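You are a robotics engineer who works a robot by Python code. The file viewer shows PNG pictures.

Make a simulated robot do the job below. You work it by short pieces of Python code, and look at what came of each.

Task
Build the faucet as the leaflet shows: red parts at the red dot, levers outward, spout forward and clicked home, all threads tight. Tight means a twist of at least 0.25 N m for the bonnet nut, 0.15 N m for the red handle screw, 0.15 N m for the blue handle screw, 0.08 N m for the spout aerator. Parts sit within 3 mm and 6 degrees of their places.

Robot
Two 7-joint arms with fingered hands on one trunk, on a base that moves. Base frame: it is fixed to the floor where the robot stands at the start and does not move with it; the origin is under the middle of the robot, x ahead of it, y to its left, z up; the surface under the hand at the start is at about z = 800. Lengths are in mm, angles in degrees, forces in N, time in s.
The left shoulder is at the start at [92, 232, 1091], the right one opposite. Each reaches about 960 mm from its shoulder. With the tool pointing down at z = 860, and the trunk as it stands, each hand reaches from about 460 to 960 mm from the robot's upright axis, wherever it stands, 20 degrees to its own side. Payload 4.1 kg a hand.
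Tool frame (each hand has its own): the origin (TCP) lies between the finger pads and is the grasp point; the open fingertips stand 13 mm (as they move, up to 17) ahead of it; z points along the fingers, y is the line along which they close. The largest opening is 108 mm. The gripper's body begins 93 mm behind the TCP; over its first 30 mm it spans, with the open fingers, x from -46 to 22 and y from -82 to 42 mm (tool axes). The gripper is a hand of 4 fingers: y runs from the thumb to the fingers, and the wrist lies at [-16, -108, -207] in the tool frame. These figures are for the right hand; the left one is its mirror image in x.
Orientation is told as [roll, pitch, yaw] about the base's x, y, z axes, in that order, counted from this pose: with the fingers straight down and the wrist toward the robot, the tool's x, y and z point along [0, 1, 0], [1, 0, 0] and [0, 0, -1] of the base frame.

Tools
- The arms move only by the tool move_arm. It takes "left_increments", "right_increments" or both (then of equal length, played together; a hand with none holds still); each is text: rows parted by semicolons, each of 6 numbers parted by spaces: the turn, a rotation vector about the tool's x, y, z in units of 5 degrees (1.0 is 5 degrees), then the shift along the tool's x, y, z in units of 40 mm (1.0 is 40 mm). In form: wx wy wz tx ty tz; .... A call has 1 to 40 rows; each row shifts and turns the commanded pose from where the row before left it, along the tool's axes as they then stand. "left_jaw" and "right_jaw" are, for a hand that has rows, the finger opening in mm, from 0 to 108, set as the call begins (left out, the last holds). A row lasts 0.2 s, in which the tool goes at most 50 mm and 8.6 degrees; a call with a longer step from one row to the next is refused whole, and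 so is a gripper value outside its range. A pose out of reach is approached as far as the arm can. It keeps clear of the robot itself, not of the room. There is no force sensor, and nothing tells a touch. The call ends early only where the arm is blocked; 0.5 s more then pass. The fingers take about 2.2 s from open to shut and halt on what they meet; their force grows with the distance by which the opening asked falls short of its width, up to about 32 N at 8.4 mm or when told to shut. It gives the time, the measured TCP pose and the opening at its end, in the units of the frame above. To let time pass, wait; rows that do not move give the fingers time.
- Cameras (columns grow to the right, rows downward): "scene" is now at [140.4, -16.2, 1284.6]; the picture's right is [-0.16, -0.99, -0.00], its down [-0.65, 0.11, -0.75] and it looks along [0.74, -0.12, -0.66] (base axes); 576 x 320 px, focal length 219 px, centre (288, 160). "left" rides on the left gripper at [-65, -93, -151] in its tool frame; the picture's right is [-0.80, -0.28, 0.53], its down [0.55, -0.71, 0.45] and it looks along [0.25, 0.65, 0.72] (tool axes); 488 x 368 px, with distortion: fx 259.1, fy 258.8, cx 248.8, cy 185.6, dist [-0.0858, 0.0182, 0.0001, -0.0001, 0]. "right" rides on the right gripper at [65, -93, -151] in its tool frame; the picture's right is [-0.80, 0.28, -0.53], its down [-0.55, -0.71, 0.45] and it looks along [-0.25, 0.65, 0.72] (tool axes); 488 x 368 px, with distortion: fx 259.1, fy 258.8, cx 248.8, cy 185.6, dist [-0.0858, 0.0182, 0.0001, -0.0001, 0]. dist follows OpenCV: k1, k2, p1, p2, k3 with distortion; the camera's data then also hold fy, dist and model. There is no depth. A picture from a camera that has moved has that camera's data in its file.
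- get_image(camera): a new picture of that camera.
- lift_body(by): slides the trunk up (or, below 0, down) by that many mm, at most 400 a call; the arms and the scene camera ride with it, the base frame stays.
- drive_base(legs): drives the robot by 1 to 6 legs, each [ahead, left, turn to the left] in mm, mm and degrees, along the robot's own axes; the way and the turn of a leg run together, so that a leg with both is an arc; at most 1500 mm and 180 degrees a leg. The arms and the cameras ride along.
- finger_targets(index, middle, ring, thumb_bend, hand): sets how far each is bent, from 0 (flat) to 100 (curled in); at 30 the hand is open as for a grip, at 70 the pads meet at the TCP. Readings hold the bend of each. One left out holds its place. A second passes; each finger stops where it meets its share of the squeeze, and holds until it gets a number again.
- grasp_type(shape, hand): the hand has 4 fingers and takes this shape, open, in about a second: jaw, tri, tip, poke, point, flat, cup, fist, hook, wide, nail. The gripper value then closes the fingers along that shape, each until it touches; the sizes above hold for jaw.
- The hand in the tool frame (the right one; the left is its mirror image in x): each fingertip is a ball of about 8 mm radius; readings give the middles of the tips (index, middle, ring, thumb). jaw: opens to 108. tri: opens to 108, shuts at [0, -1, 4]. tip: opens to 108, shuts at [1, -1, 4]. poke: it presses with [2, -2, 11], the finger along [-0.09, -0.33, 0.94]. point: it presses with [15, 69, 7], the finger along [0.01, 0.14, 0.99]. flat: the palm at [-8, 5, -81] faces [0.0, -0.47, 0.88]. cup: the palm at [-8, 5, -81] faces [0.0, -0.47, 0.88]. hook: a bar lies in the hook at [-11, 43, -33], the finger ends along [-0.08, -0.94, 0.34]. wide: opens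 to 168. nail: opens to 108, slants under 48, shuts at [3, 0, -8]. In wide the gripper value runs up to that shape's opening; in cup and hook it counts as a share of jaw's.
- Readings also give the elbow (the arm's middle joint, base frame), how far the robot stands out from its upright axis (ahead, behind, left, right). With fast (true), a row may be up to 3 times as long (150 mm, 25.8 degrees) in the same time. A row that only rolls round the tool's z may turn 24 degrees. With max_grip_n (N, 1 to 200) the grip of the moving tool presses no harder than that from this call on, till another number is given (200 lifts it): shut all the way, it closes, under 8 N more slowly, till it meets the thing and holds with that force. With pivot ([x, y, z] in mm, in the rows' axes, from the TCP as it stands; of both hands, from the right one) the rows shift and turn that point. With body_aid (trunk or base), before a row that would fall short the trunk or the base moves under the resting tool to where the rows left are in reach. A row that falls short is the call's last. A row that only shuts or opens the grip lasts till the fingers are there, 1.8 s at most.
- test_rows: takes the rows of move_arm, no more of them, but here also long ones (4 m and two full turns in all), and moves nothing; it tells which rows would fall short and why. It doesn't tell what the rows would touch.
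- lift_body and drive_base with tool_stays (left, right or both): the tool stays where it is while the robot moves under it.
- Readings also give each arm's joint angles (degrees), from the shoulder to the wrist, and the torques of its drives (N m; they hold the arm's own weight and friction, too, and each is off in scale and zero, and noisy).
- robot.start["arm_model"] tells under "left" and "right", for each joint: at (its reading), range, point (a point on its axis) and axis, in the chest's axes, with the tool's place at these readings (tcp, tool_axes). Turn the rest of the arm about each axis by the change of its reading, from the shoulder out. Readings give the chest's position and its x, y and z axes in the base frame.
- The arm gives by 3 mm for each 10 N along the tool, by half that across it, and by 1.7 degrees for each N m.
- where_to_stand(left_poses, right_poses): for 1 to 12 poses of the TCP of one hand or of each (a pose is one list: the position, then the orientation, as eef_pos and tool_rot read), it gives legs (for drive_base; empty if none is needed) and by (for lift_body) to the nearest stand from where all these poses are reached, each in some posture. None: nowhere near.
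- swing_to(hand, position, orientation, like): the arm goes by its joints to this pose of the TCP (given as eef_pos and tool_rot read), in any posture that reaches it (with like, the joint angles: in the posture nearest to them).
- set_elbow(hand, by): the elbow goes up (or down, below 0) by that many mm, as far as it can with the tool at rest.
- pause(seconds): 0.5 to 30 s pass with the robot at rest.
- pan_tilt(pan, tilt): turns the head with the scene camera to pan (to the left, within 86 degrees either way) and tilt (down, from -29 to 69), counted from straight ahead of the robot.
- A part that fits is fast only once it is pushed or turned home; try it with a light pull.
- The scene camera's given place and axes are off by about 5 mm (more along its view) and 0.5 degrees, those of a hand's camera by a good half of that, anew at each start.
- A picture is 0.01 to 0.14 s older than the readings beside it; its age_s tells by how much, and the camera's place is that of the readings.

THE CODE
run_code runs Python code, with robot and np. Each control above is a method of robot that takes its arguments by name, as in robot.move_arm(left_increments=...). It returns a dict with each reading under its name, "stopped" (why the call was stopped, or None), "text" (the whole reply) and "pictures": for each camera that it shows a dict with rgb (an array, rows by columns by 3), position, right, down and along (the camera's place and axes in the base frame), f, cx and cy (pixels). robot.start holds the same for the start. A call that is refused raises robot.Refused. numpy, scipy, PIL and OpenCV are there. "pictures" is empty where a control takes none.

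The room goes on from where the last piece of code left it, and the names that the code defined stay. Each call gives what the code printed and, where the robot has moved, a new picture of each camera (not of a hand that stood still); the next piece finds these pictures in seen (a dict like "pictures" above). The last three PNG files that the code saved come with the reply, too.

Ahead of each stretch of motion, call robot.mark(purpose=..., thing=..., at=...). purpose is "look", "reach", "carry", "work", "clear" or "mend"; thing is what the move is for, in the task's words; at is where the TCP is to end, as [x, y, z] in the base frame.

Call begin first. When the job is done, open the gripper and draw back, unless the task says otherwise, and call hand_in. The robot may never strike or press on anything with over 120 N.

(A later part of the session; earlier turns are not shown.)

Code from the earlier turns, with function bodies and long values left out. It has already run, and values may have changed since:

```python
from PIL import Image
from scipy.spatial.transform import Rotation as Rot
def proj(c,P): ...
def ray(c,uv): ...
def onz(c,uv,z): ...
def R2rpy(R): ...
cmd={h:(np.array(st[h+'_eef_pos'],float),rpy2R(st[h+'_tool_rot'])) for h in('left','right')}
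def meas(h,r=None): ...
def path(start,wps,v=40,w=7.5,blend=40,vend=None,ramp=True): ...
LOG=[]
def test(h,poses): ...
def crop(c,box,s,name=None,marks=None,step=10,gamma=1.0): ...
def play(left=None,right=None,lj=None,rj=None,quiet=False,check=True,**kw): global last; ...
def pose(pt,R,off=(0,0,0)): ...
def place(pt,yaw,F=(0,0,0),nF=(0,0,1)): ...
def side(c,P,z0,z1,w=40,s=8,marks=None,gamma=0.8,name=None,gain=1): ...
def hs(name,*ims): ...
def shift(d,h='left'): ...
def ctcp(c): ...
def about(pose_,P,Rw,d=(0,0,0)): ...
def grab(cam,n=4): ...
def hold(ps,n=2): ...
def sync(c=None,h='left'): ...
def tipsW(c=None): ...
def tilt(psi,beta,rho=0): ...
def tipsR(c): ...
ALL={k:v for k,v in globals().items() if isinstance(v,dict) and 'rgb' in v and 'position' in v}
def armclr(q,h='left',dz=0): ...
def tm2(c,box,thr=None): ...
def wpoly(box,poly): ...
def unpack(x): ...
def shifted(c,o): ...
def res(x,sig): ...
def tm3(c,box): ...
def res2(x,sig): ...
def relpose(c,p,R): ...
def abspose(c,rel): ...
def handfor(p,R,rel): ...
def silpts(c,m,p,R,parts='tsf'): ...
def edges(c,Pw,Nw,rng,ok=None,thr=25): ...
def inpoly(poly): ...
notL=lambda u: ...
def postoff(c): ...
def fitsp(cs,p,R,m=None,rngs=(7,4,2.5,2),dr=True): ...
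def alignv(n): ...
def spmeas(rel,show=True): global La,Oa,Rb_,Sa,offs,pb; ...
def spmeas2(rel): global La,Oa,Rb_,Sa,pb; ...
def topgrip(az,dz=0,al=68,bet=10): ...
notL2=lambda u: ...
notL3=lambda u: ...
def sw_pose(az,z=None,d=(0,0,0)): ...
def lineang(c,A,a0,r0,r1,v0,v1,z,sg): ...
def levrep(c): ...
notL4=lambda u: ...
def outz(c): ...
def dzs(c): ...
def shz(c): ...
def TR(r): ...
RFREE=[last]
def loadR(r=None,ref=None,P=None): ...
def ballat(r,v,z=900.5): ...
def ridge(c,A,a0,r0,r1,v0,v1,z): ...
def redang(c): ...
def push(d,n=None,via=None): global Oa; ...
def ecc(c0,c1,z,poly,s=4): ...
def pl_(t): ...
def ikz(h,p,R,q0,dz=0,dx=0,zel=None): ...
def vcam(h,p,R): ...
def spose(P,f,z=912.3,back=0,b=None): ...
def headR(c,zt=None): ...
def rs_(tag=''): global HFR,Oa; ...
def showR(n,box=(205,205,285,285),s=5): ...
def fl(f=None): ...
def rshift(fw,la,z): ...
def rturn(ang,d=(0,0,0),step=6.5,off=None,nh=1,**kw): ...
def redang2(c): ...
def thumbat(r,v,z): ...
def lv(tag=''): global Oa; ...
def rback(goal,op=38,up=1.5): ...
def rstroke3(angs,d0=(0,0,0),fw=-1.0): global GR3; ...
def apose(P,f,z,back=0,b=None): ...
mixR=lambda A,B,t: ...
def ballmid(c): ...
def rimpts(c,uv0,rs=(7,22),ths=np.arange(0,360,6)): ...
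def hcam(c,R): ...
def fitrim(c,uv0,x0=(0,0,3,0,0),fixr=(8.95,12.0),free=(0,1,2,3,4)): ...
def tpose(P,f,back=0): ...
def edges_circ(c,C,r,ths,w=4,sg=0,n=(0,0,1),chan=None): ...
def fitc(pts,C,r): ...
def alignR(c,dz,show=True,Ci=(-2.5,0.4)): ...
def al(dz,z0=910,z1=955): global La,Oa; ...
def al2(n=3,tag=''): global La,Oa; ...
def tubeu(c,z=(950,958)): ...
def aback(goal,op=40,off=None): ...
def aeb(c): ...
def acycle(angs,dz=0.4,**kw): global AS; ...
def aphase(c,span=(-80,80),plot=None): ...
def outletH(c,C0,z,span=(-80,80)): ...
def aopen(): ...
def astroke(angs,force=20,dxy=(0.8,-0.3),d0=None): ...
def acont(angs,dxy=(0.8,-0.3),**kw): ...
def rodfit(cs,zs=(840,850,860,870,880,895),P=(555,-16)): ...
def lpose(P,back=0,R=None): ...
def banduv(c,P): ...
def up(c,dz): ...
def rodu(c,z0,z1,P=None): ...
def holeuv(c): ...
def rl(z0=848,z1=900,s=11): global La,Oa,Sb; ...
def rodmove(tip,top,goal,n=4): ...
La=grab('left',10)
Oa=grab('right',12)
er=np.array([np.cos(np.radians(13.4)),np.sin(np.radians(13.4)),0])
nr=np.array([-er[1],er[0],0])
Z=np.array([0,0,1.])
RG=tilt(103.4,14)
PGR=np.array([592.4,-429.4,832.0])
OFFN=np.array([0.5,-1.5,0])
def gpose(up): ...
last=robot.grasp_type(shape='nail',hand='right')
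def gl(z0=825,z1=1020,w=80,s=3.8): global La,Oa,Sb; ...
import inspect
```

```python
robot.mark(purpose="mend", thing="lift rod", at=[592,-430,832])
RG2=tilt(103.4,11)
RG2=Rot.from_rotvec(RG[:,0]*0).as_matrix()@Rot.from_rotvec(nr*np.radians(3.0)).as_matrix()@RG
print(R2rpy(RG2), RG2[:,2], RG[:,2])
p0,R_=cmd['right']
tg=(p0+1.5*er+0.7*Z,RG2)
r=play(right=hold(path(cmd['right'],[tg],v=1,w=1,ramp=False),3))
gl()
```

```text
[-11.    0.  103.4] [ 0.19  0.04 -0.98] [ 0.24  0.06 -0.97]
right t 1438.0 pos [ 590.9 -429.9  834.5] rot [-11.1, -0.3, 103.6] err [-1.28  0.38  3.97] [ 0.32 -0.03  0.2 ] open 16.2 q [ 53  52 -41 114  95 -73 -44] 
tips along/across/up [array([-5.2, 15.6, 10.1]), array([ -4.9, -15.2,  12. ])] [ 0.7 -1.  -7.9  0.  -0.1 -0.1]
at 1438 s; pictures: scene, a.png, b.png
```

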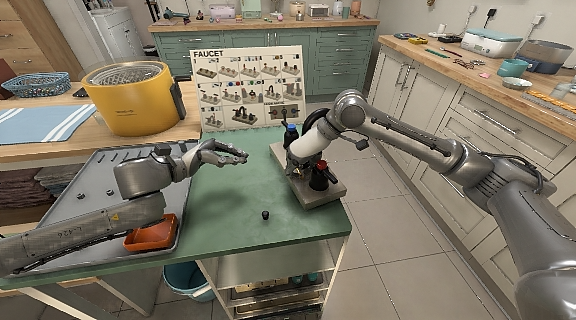

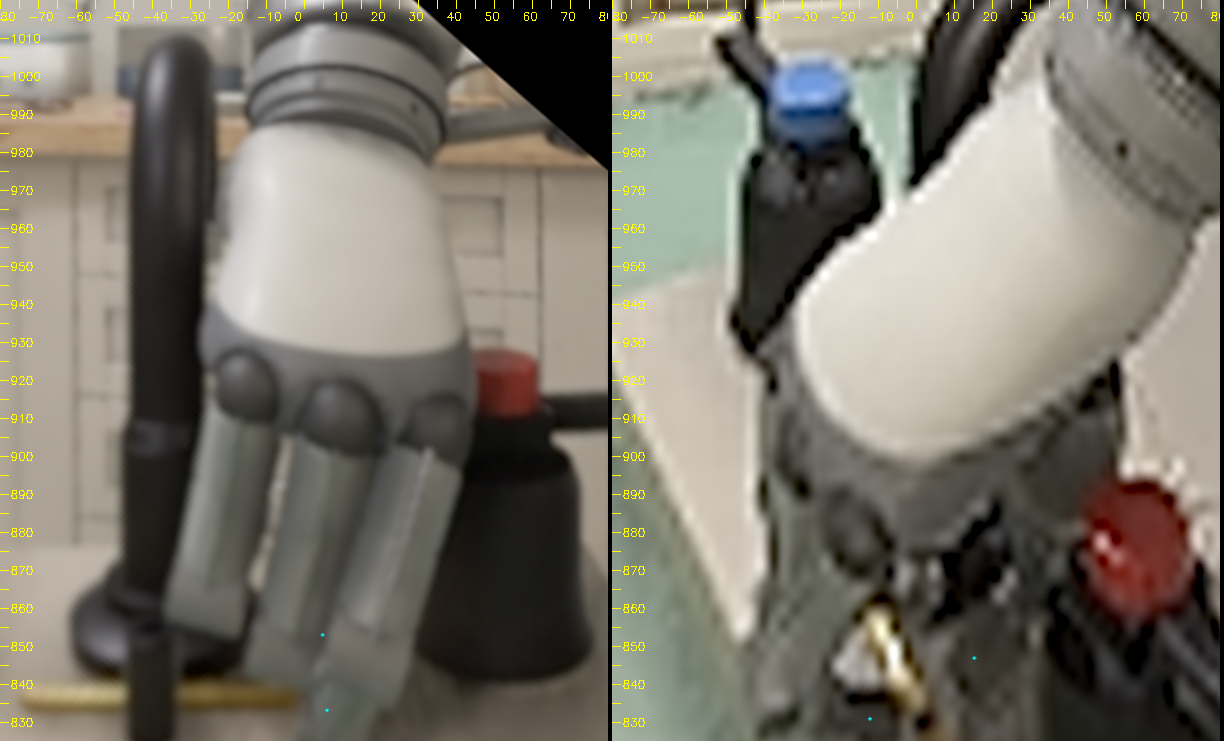

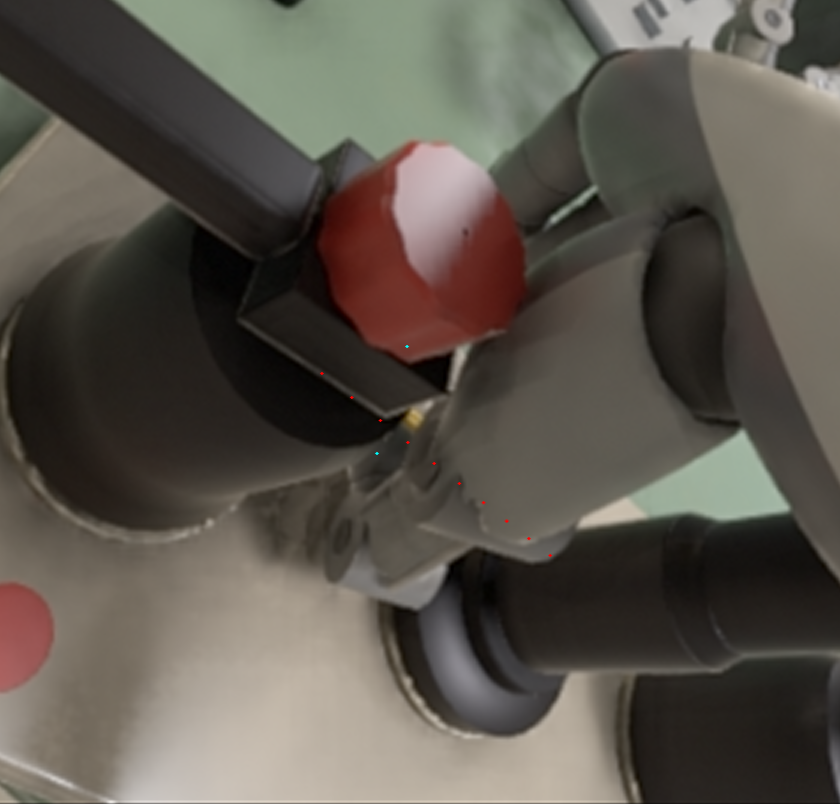

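```python
robot.mark(purpose="mend", thing="lift rod", at=[592,-430,832])
r=play(right=[cmd['right']]*8,rj=0,max_grip_n=8)
print(last['right_fingertips'])
gl()
```

```text
right t 1440.1 pos [ 591.1 -429.6  834.3] rot [-11.1, -0.3, 103.6] err [-1.08  0.68  3.77] [ 0.32 -0.03  0.2 ] open 2.6 q [ 53  52 -41 114  95 -73 -44] 
[[3.0, 9.7, -8.0], [-9.9, -4.1, -60.7], [-26.5, -5.8, -70.5], [1.8, -7.2, -8.4]]
tips along/across/up [array([-6.2, 10.3, 10.5]), array([-5.1, -6.6, 11. ])] [-0.3 -2.2 -6.9  0.  -0.1 -0. ]
at 1440 s; pictures: scene, right, a.png, b.png
```

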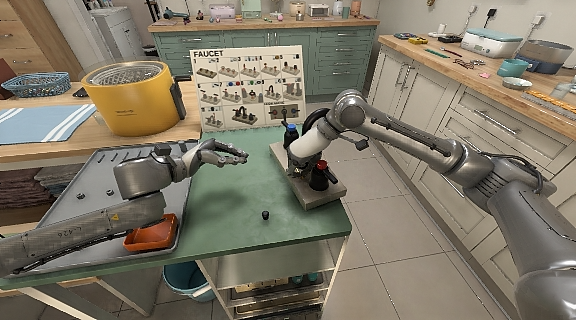

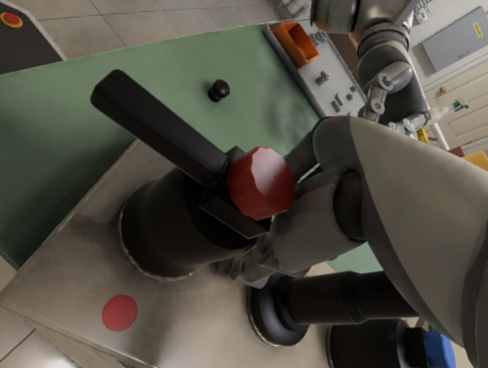

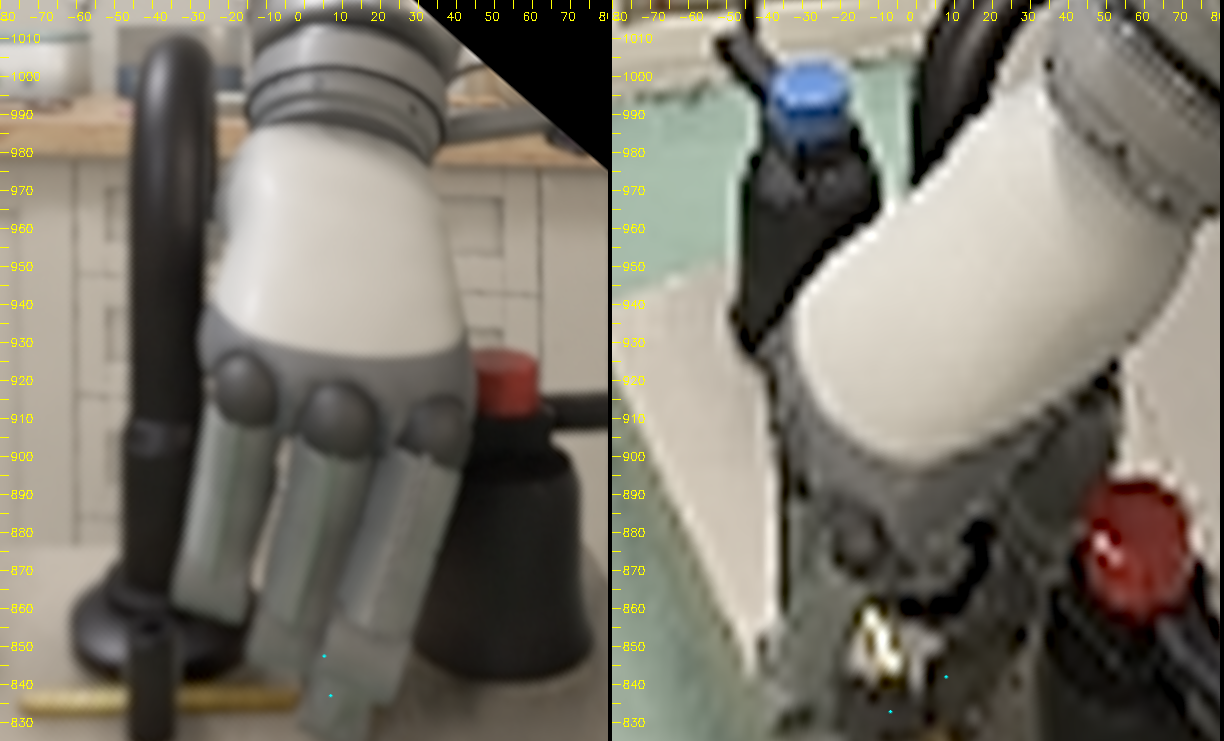

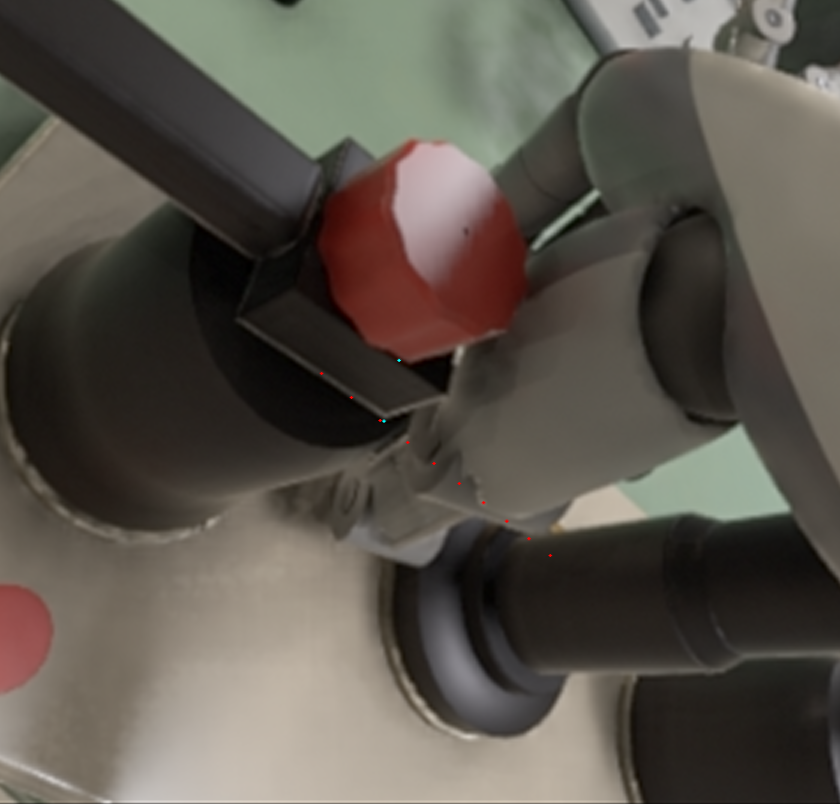

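```python
robot.mark(purpose="mend", thing="lift rod", at=[592,-430,848])
r=play(right=[shift([0,0,d],'right') for d in (3,7,12,17,17)])
print(last['right_fingertips'])
gl()
```

```text
right t 1441.6 pos [ 588.4 -429.8  848.2] rot [-11.0, -0.2, 103.6] err [-3.78  0.48  0.67] [0.19 0.05 0.2 ] open 0.3 q [ 54  52 -40 114  96 -74 -43] 
[[2.5, 6.9, -9.0], [-9.3, -2.2, -61.2], [-27.4, -5.6, -69.1], [2.8, -4.9, -10.1]]
tips along/across/up [array([-7.7,  8.3, 24.8]), array([-8.1, -3.5, 25.8])] [-0.1  0.1 -0.6  0.  -0.1 -0.1]
at 1442 s; pictures: scene, right, a.png, b.png
```

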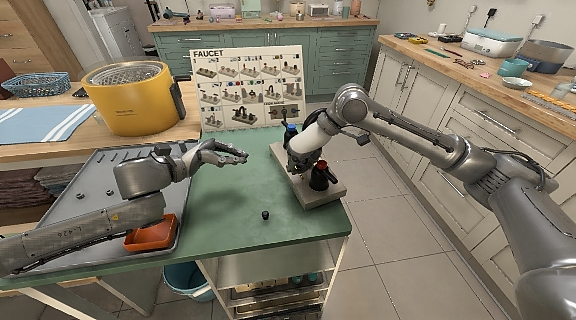

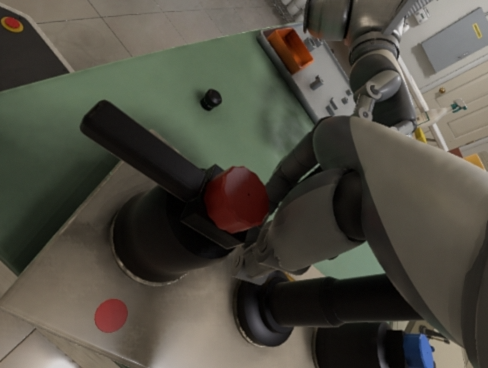

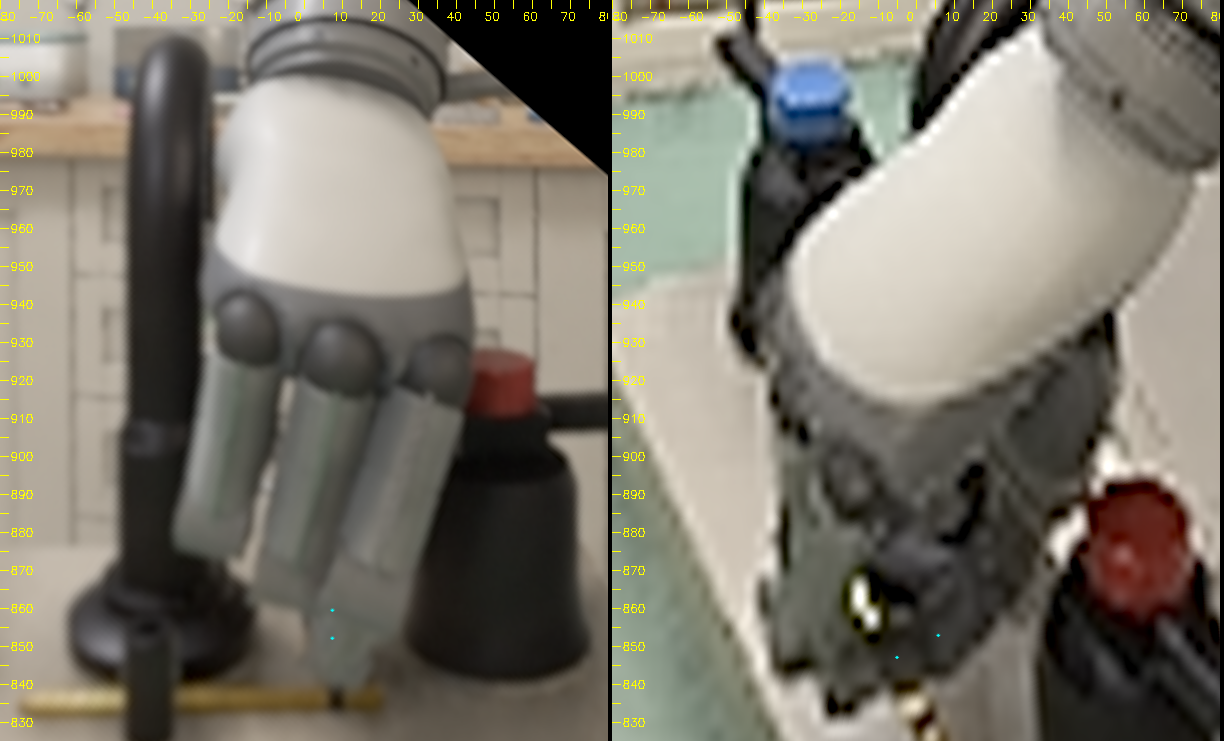

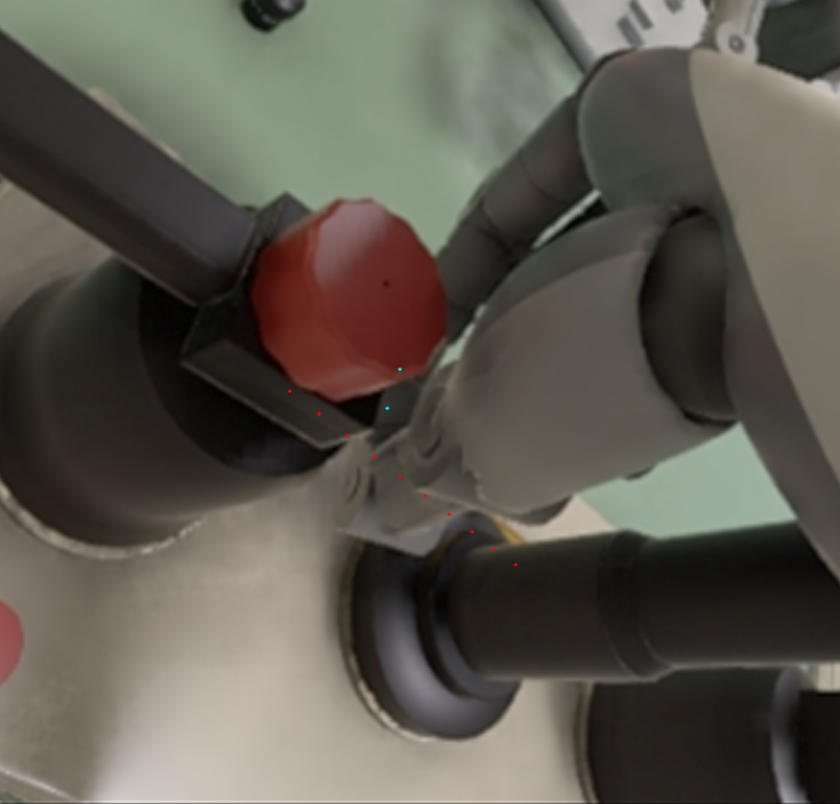

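```python
def rpose(a,c,z,beta,psi=103.4): return (np.r_[(PGR+a*er+c*nr)[:2],z],tilt(psi,beta))
def acz(p): return np.round([(p-PGR)@er,(p-PGR)@nr,p[2]],1)
print(acz(cmd['right'][0]),acz(meas('right')[0]))
for b in (12,3): print(ikz('right',*rpose(-12 if b==3 else 5,0,834,b),last['right_joint angles']))
RFREE.append(last)
robot.mark(purpose="mend", thing="lift rod", at=list(rpose(5,0,834,12)[0].round()))
ps=[rpose(3,-0.6,847.5,11.5),rpose(6,-0.6,847,12),rpose(6.5,-0.6,845,12),rpose(6.5,-0.6,841,12),rpose(6.5,-0.6,837,12),rpose(6.5,-0.6,834,12),rpose(6.5,-0.6,832,12)]
r=play(right=hold(ps,1),rj=16)
print(last['right_fingertips'],acz(meas('right')[0]))
gl()
```

```text
[ -0.4  -0.8 847.5] [ -4.    0.5 848.2]
(array([ 53.41,  51.61, -41.63, 112.38,  94.02, -72.13, -45.04]), array([ 364., -783.,  966.]), np.float64(0.0), 32)
(array([ 55.92,  51.07, -42.74, 108.97, 100.84, -77.23, -42.61]), array([ 374., -776.,  976.]), np.float64(0.0), 35)
right t 1443.7 pos [ 596.8 -428.9  835.2] rot [-12.2, -0.1, 103.8] err [-2.06 -0.42  3.2 ] [ 0.14 -0.17  0.4 ] open 16.0 q [ 53  52 -41 113  94 -73 -45] 
[[1.3, 16.0, -7.8], [-8.7, -4.1, -51.2], [-26.3, -8.1, -60.0], [1.2, -16.3, -8.5]] [  4.4  -0.5 835.2]
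tips along/across/up [array([ 1.2, 16. , 11.1]), array([  1.3, -16.3,  11.7])] [-0.4 -0.6 -4.2 -0.   0.   0.1]
at 1444 s; pictures: scene, right, a.png, b.png
```

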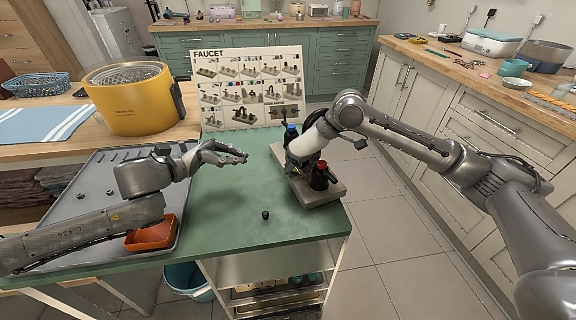

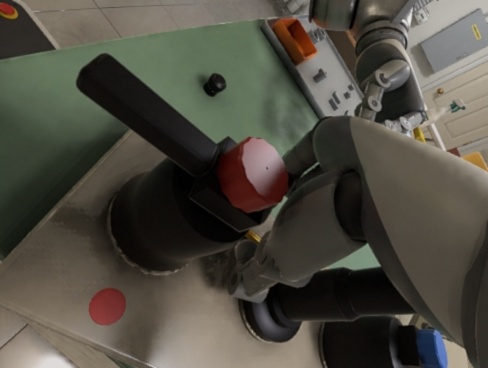

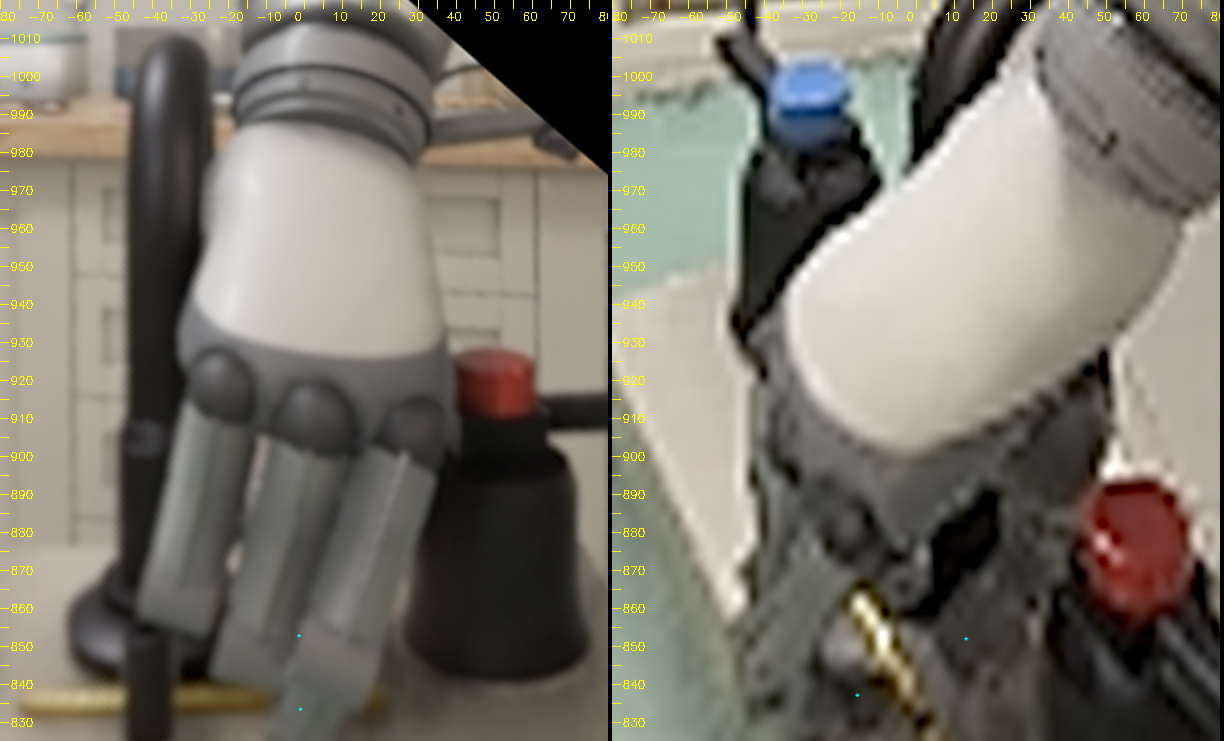

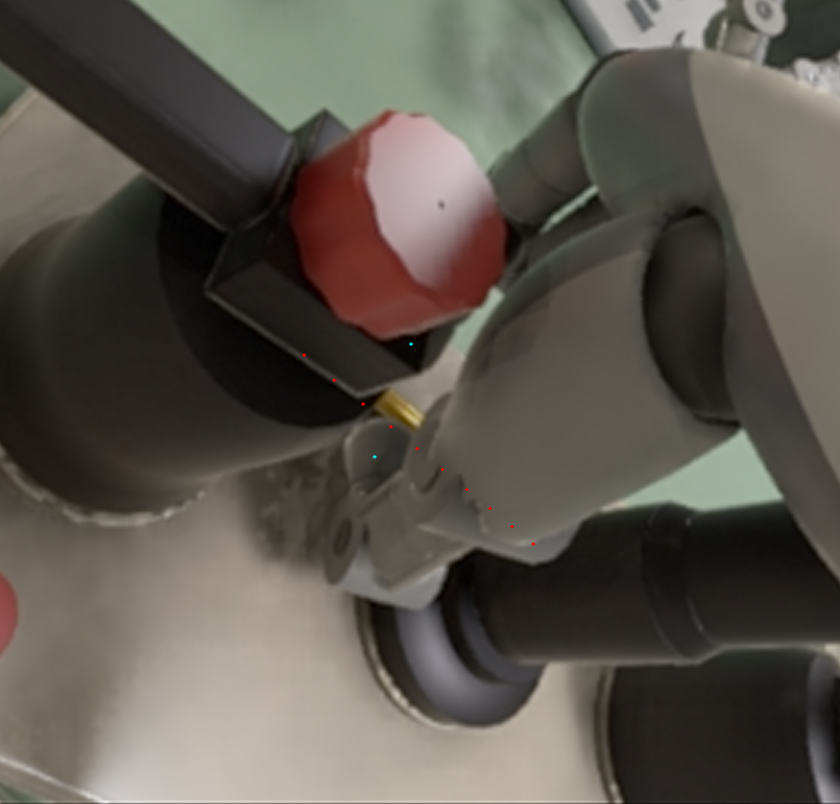

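```python
Oa=grab('right',16);La=grab('left',16)
Image.fromarray(crop(Oa,(220,210,290,290),12,step=10,gamma=0.6)).save('a.png')
uv=proj(La,PGR);print(uv)
Image.fromarray(crop(La,(int(uv[0])-90,int(uv[1])-50,int(uv[0])+40,int(uv[1])+30),9,step=10,gamma=0.7)).save('b.png')
for z in (834.5,836,837):
    print(z,[acz(onz(Oa,u,z)) for u in [(120+383/3,100+400/3),(120+418/3,100+421/3)]])
```

```text
[318.02 286.97]
834.5 [array([  5.1,   4.7, 834.5]), array([ 17.6,   6.7, 834.5])]
836 [array([  4. ,   3.6, 836. ]), array([ 16.4,   5.6, 836. ])]
837 [array([  3.3,   2.8, 837. ]), array([ 15.6,   4.8, 837. ])]
at 1444 s; pictures: a.png, b.png
```

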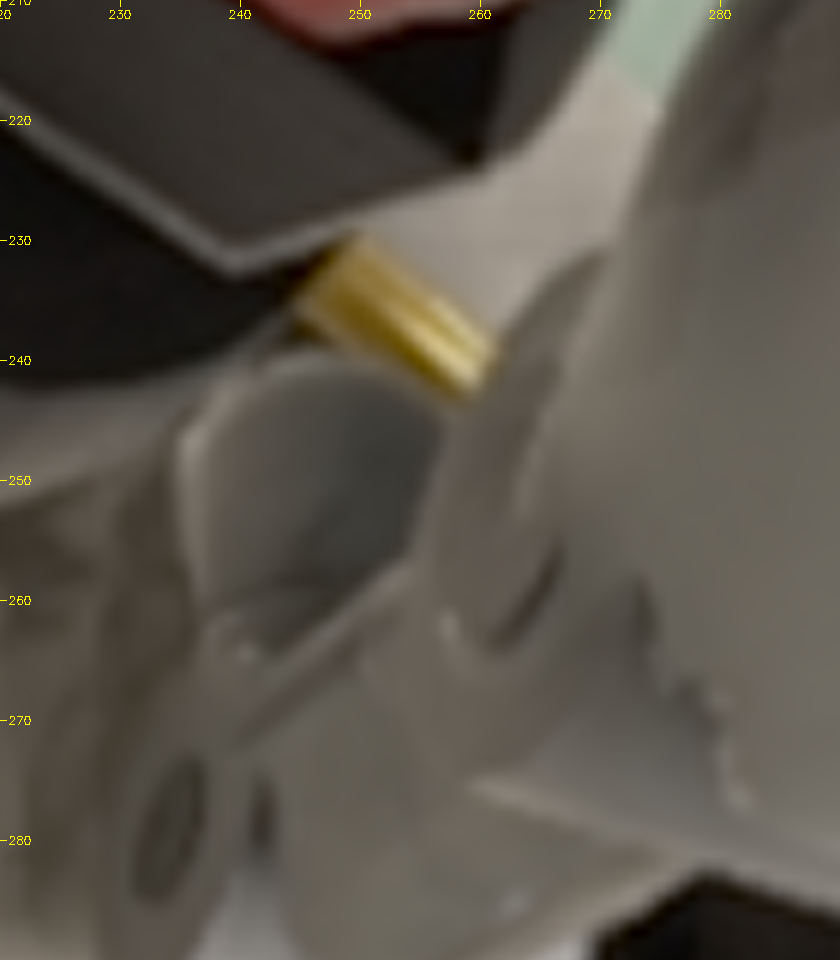

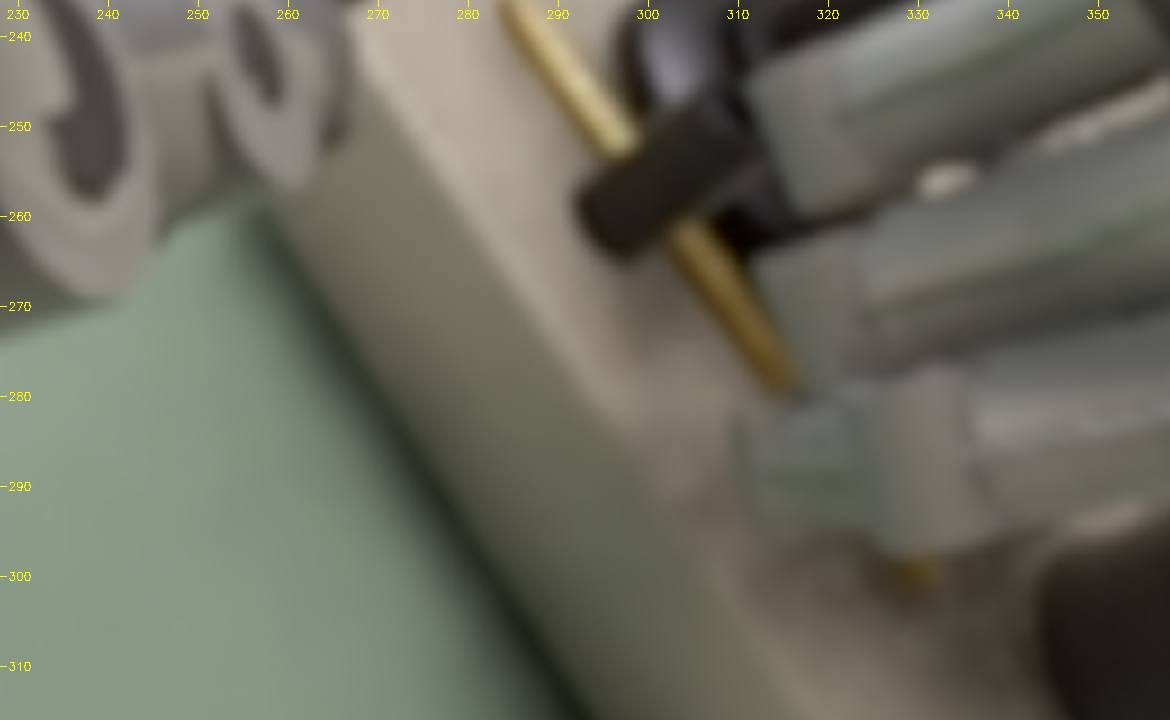

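```python
robot.mark(purpose="mend", thing="lift rod", at=list(rpose(5,2,834,12)[0].round()))
r=play(right=[rpose(6.5,0.6,832,12)]+[rpose(6.5,1.6,832,12)]*7,rj=0,max_grip_n=5)
print(last['right_fingertips'],acz(meas('right')[0]))
def rv():
    global La,Oa
    Oa=grab('right',12);La=grab('left',12);T=tipsR(Oa)[[0,3]]
    uv=proj(La,PGR)
    hs('a.png',crop(Oa,(210,195,300,295),8,step=10,gamma=0.6),side(La,PGR,820,910,80,6.5,[],0.7))
    pm=(ctcp(Oa)[0]+meas('right')[0])/2;T=T+pm-ctcp(Oa)[0];f=np.array(last['right_fingertips'])
    print('tips',[acz(t) for t in T],'gap',np.linalg.norm(f[0]-f[3]).round(1),'load',loadR().round(1))
rv()
```

```text
right t 1445.8 pos [ 596.1 -426.8  835.1] rot [-12.2, -0.1, 103.8] err [-2.25 -0.46  3.1 ] [ 0.14 -0.17  0.4 ] open 0.1 q [ 53  51 -41 113  94 -73 -45] 
[[3.4, 8.0, -8.1], [-8.6, -2.7, -61.3], [-26.8, -6.6, -68.7], [1.8, -7.9, -9.4]] [  4.2   1.7 835.1]
tips [array([ -0.3,   9.7, 843.2]), array([  1. ,  -6.2, 844.7])] gap 16.0 load [ 0.5 -0.9 -5.3 -0.   0.   0.1]
at 1446 s; pictures: scene, right, a.png
```

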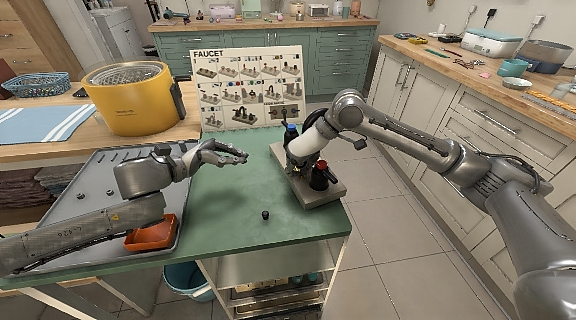

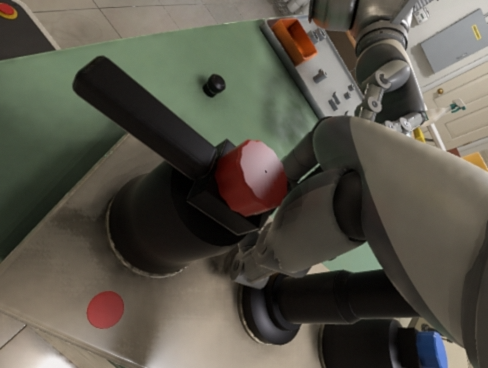

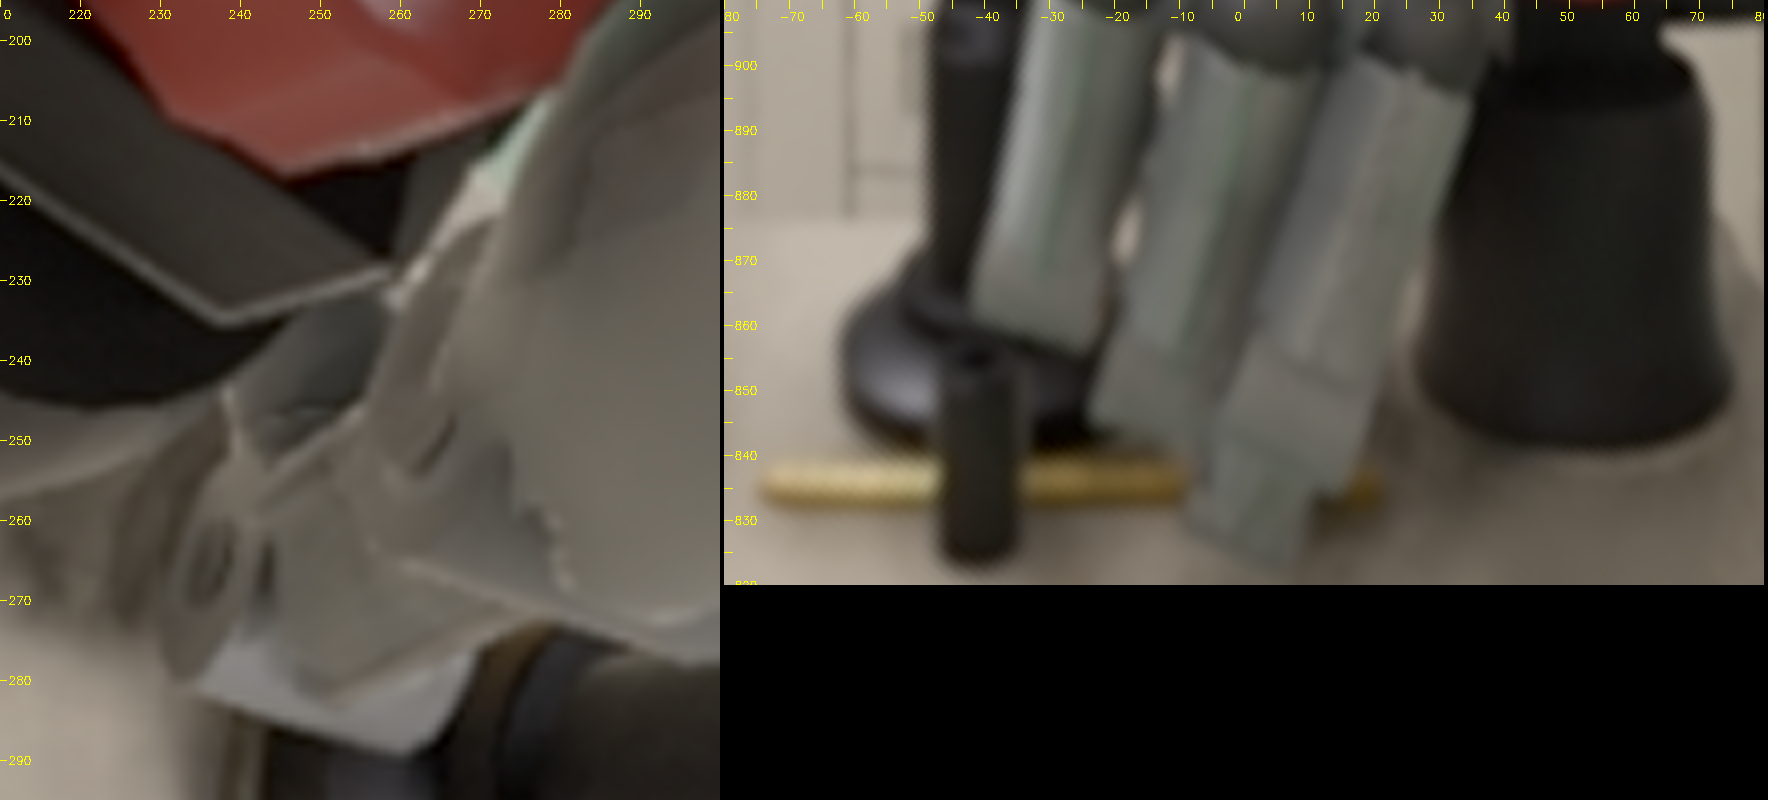

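```python
robot.mark(purpose="mend", thing="lift rod", at=list(rpose(-12,2,833,4.5)[0].round()))
ps=[rpose(6.5-17*t,1.6+0.8*t,832-1.0*t,12-7.5*max(0,(t-0.1)/0.9)) for t in np.linspace(0,1,9)[1:]]
r=play(right=hold(ps,2))
print(last['right_fingertips'],acz(meas('right')[0]))
rv();Image.fromarray(side(La,PGR,825,1020,80,3.8,[],0.7)).save('b.png')
```

```text
right t 1448.3 pos [ 579.  -428.2  833.9] rot [-5.0, -0.1, 103.5] err [-2.63  1.3   2.9 ] [ 0.21 -0.46  0.1 ] open 0.1 q [ 54  51 -41 111  99 -77 -42] 
[[3.4, 8.0, -8.1], [-9.2, -3.0, -62.6], [-26.8, -6.6, -68.7], [1.9, -8.3, -8.3]] [-12.8   4.3 833.9]
tips [array([-16.3,  12.6, 842.1]), array([-14.8,  -3.7, 842.4])] gap 16.4 load [-1.7 -0.4 -5.4 -0.1  0.   0. ]
at 1448 s; pictures: scene, right, a.png, b.png
```

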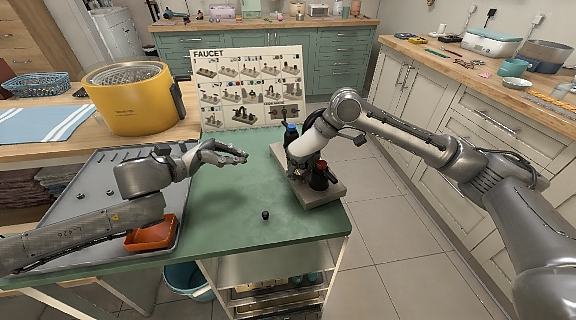

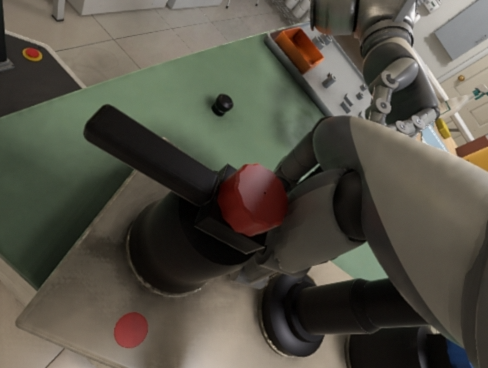

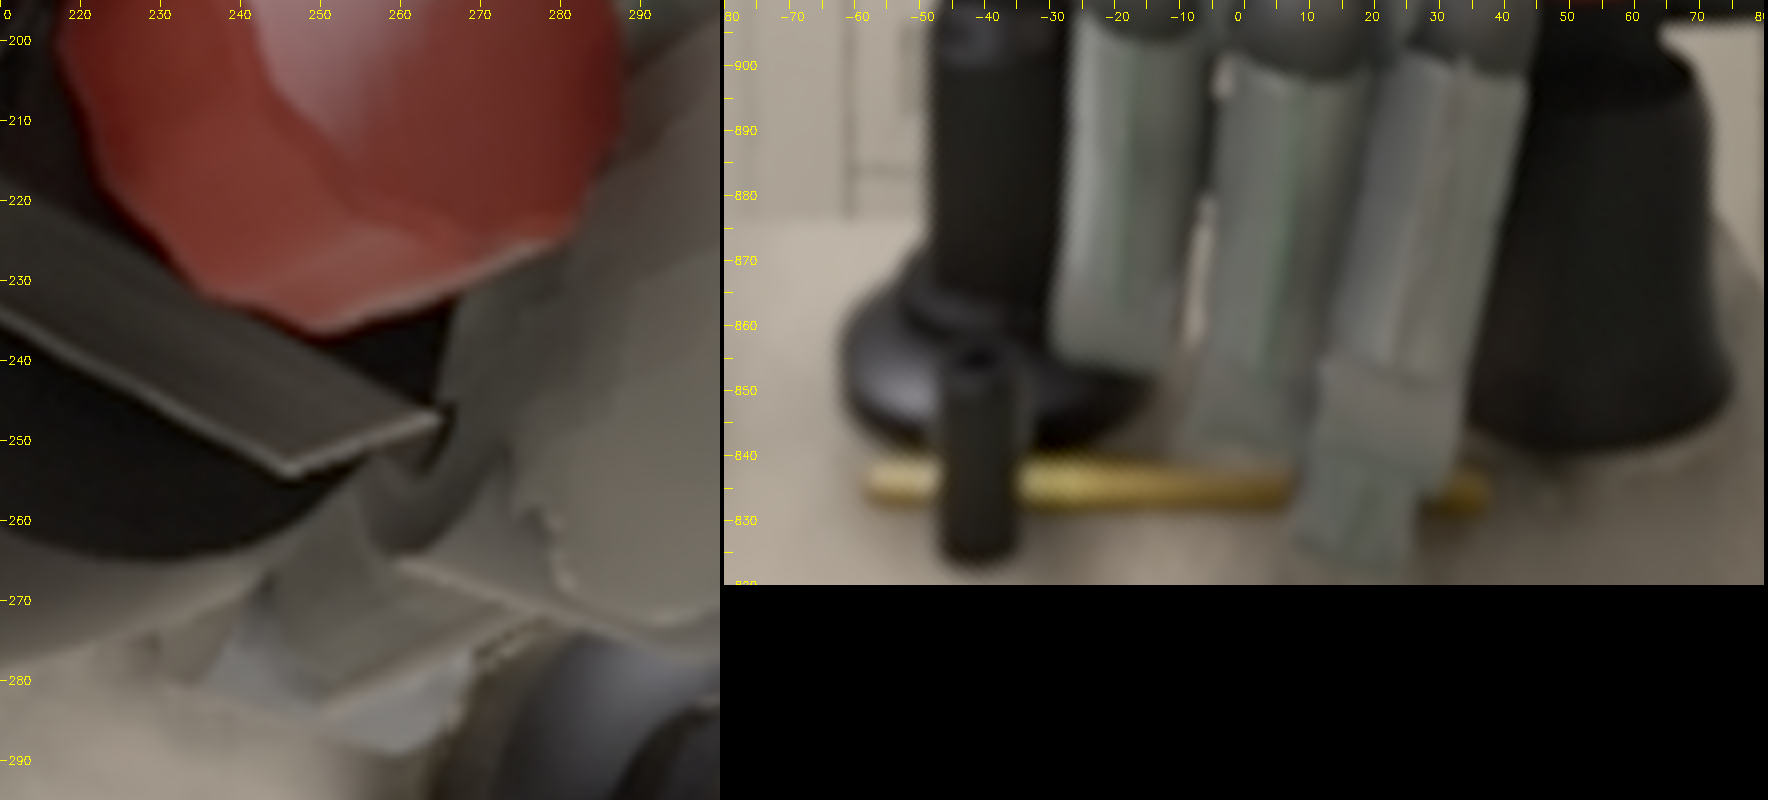

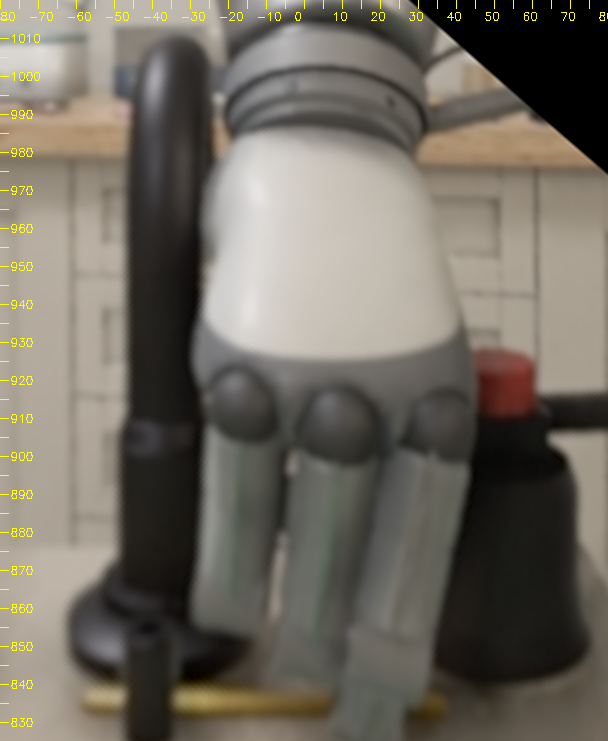

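```python
La=grab('left',20)
Image.fromarray(crop(La,(0,0,488,368),2,step=0,gamma=0.7)).save('a.png')
T=tipsW(La);uv=proj(La,T[0]);print([proj(La,t) for t in T])
Image.fromarray(crop(La,(int(uv[0])-50,int(uv[1])-45,int(uv[0])+60,int(uv[1])+55),9,step=10,gamma=0.7,marks=[T])).save('b.png')
for t in LOG[-400:]:
    pass
print(len(LOG),len(ALL))
print(last['text'][:1500])
```

```text
[array([262.23, 228.77]), array([241.36, 243.92]), array([142.97, 229.08]), array([256.81, 243.71])]
766 61
time_s: 1448.3
left_eef_pos: [607.7, -272.2, 901.2]
left_tool_rot: [-70.4, -0.2, -5.3]
left_opening: 0.0
left_shape: tri
left_bend: [71.0, 72.0, 100.0, 71.0]
left_fingertips: [[-9.0, 4.2, 3.9], [9.7, 1.6, 2.2], [27.0, -4.1, -70.8], [-1.7, -4.8, 2.4]]
left_joint angles: [47.4, 59.1, -63.8, 118.6, 20.1, -14.1, 126.9]
left_joint torques: [23.83, 7.76, 11.04, 4.12, -1.02, 0.62, -0.16]
left_elbow: [317.7, 217.3, 957.4]
right_eef_pos: [579.0, -428.2, 833.9]
right_tool_rot: [-5.0, -0.1, 103.5]
right_opening: 0.1
right_shape: nail
right_bend: [73.0, 100.0, 100.0, 28.0]
right_fingertips: [[3.4, 8.0, -8.1], [-9.2, -3.0, -62.6], [-26.8, -6.6, -68.7], [1.9, -8.3, -8.3]]
right_joint angles: [54.5, 51.0, -41.3, 111.4, 98.6, -76.7, -41.9]
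right_joint torques: [20.52, 7.52, 7.14, 2.54, -0.18, -0.12, 0.14]
right_elbow: [368.2, -778.5, 969.6]
right joints allow a turn about the tool's z of: [120.0, -160.0]
trunk travel left (down, up): [-575.0, 365.0]
robot x, y, heading: [-1.4, -301.2, -0.4]
stands out: [664.0, 289.0, 589.0, 554.0]
chest position: [4.3, -303.1, 1067.3]
chest axes: [[1.0, -0.0029, -0.0038], [0.0029, 1.0, -0.0003], [0.0038, 0.0002, 1.0]]
head pan, tilt: [-9.5, 40.9]
at 1448 s; pictures: a.png, b.png
```

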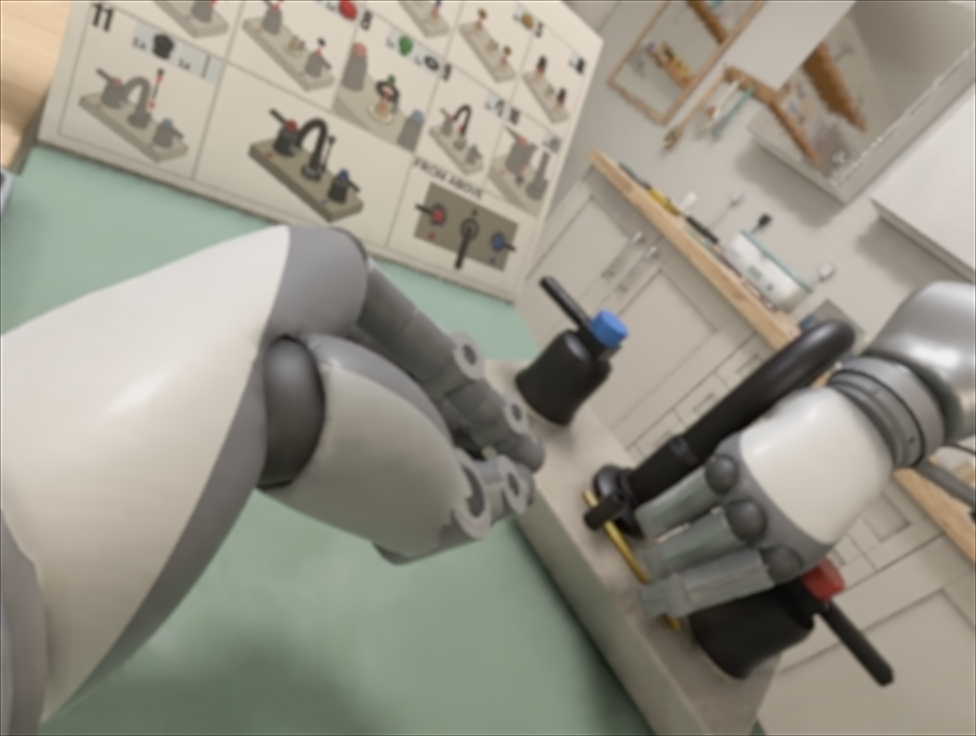

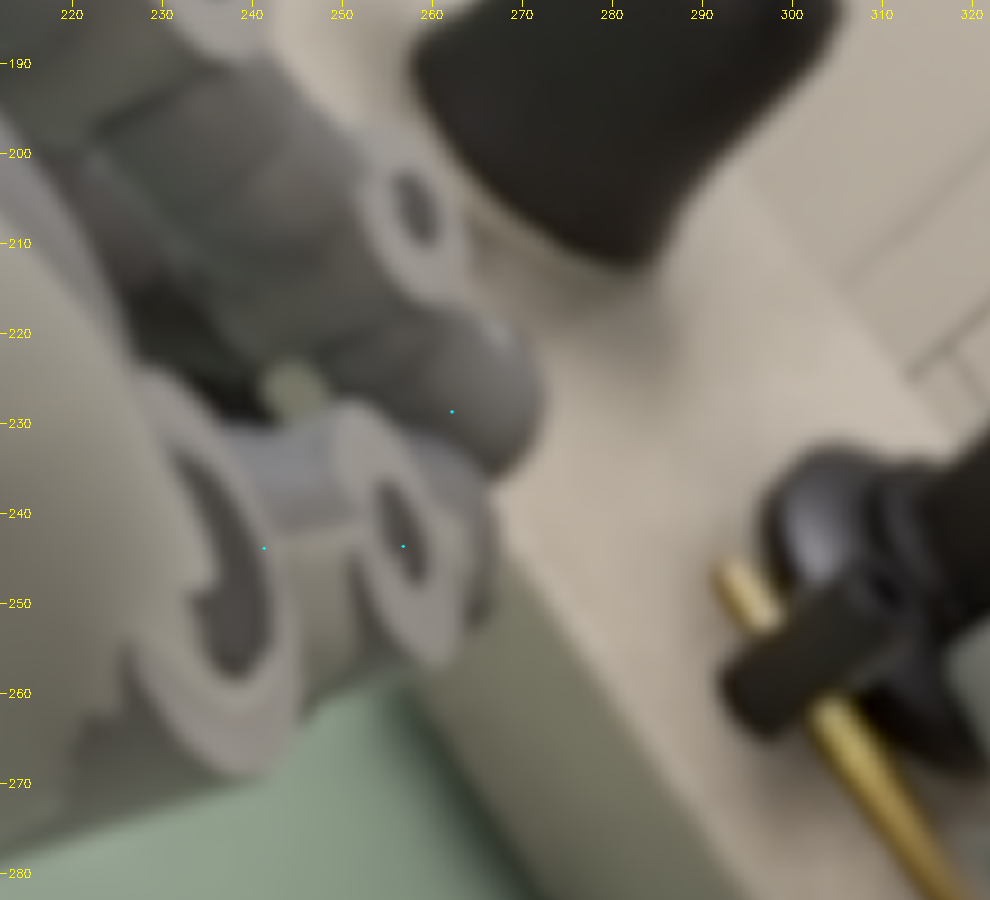

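```python
Oa=grab('right',12)
p,R_=ctcp(Oa);C=R_.T@(np.array(Oa['position'])-p)
for uv in [(234,279),(234.5,268),(245,252),(250,240),(231,280),(260,289)]:
    d=ray(Oa,uv);d=d[1] if isinstance(d,tuple) else d;d=R_.T@d
    print(uv,[ (C+d*(x-C[0])/d[0]).round(1) for x in (12,8,4,0,-8)])
for n,sgn in [('idx',1)]:
    for uv in [(322,305),(325,311),(316,297)]:
        pass
Image.fromarray(crop(La,(305,280,360,330),16,step=5,gamma=0.6,marks=[tipsR(Oa)[[0,3]]])).save('a.png')
Sb=grab('scene',16);uv=proj(Sb,PGR)
Image.fromarray(crop(Sb,(int(uv[0])-25,int(uv[1])-25,int(uv[0])+25,int(uv[1])+25),16,step=5,gamma=0.6,marks=[tipsR(Oa)[[0,3]]])).save('b.png')
```

```text
(234, 279) [array([ 12. , -45. , -30.1]), array([  8. , -41.2, -21.1]), array([  4. , -37.5, -12.2]), array([  0. , -33.7,  -3.2]), array([ -8. , -26.2,  14.7])]
(234.5, 268) [array([ 12. , -37.6, -25.9]), array([  8. , -33.3, -16.7]), array([  4. , -29. ,  -7.4]), array([  0. , -24.7,   1.9]), array([ -8. , -16.1,  20.4])]
(245, 252) [array([ 12. , -29.3, -32.3]), array([  8. , -24.4, -23.5]), array([  4. , -19.5, -14.7]), array([  0. , -14.6,  -5.9]), array([-8. , -4.8, 11.7])]
(250, 240) [array([ 12. , -21.9, -33.5]), array([  8. , -16.4, -24.8]), array([  4. , -10.9, -16.1]), array([ 0. , -5.5, -7.4]), array([-8. ,  5.5, 10.1])]
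(231, 280) [array([ 12. , -44.9, -26.9]), array([  8. , -41.1, -17.7]), array([  4. , -37.4,  -8.5]), array([  0. , -33.6,   0.8]), array([ -8. , -26.1,  19.2])]
(260, 289) [array([ 12. , -55.1, -58.4]), array([  8. , -52.1, -51.5]), array([  4. , -49.1, -44.6]), array([  0. , -46.1, -37.8]), array([ -8. , -40.1, -24. ])]
at 1448 s; pictures: a.png, b.png
```

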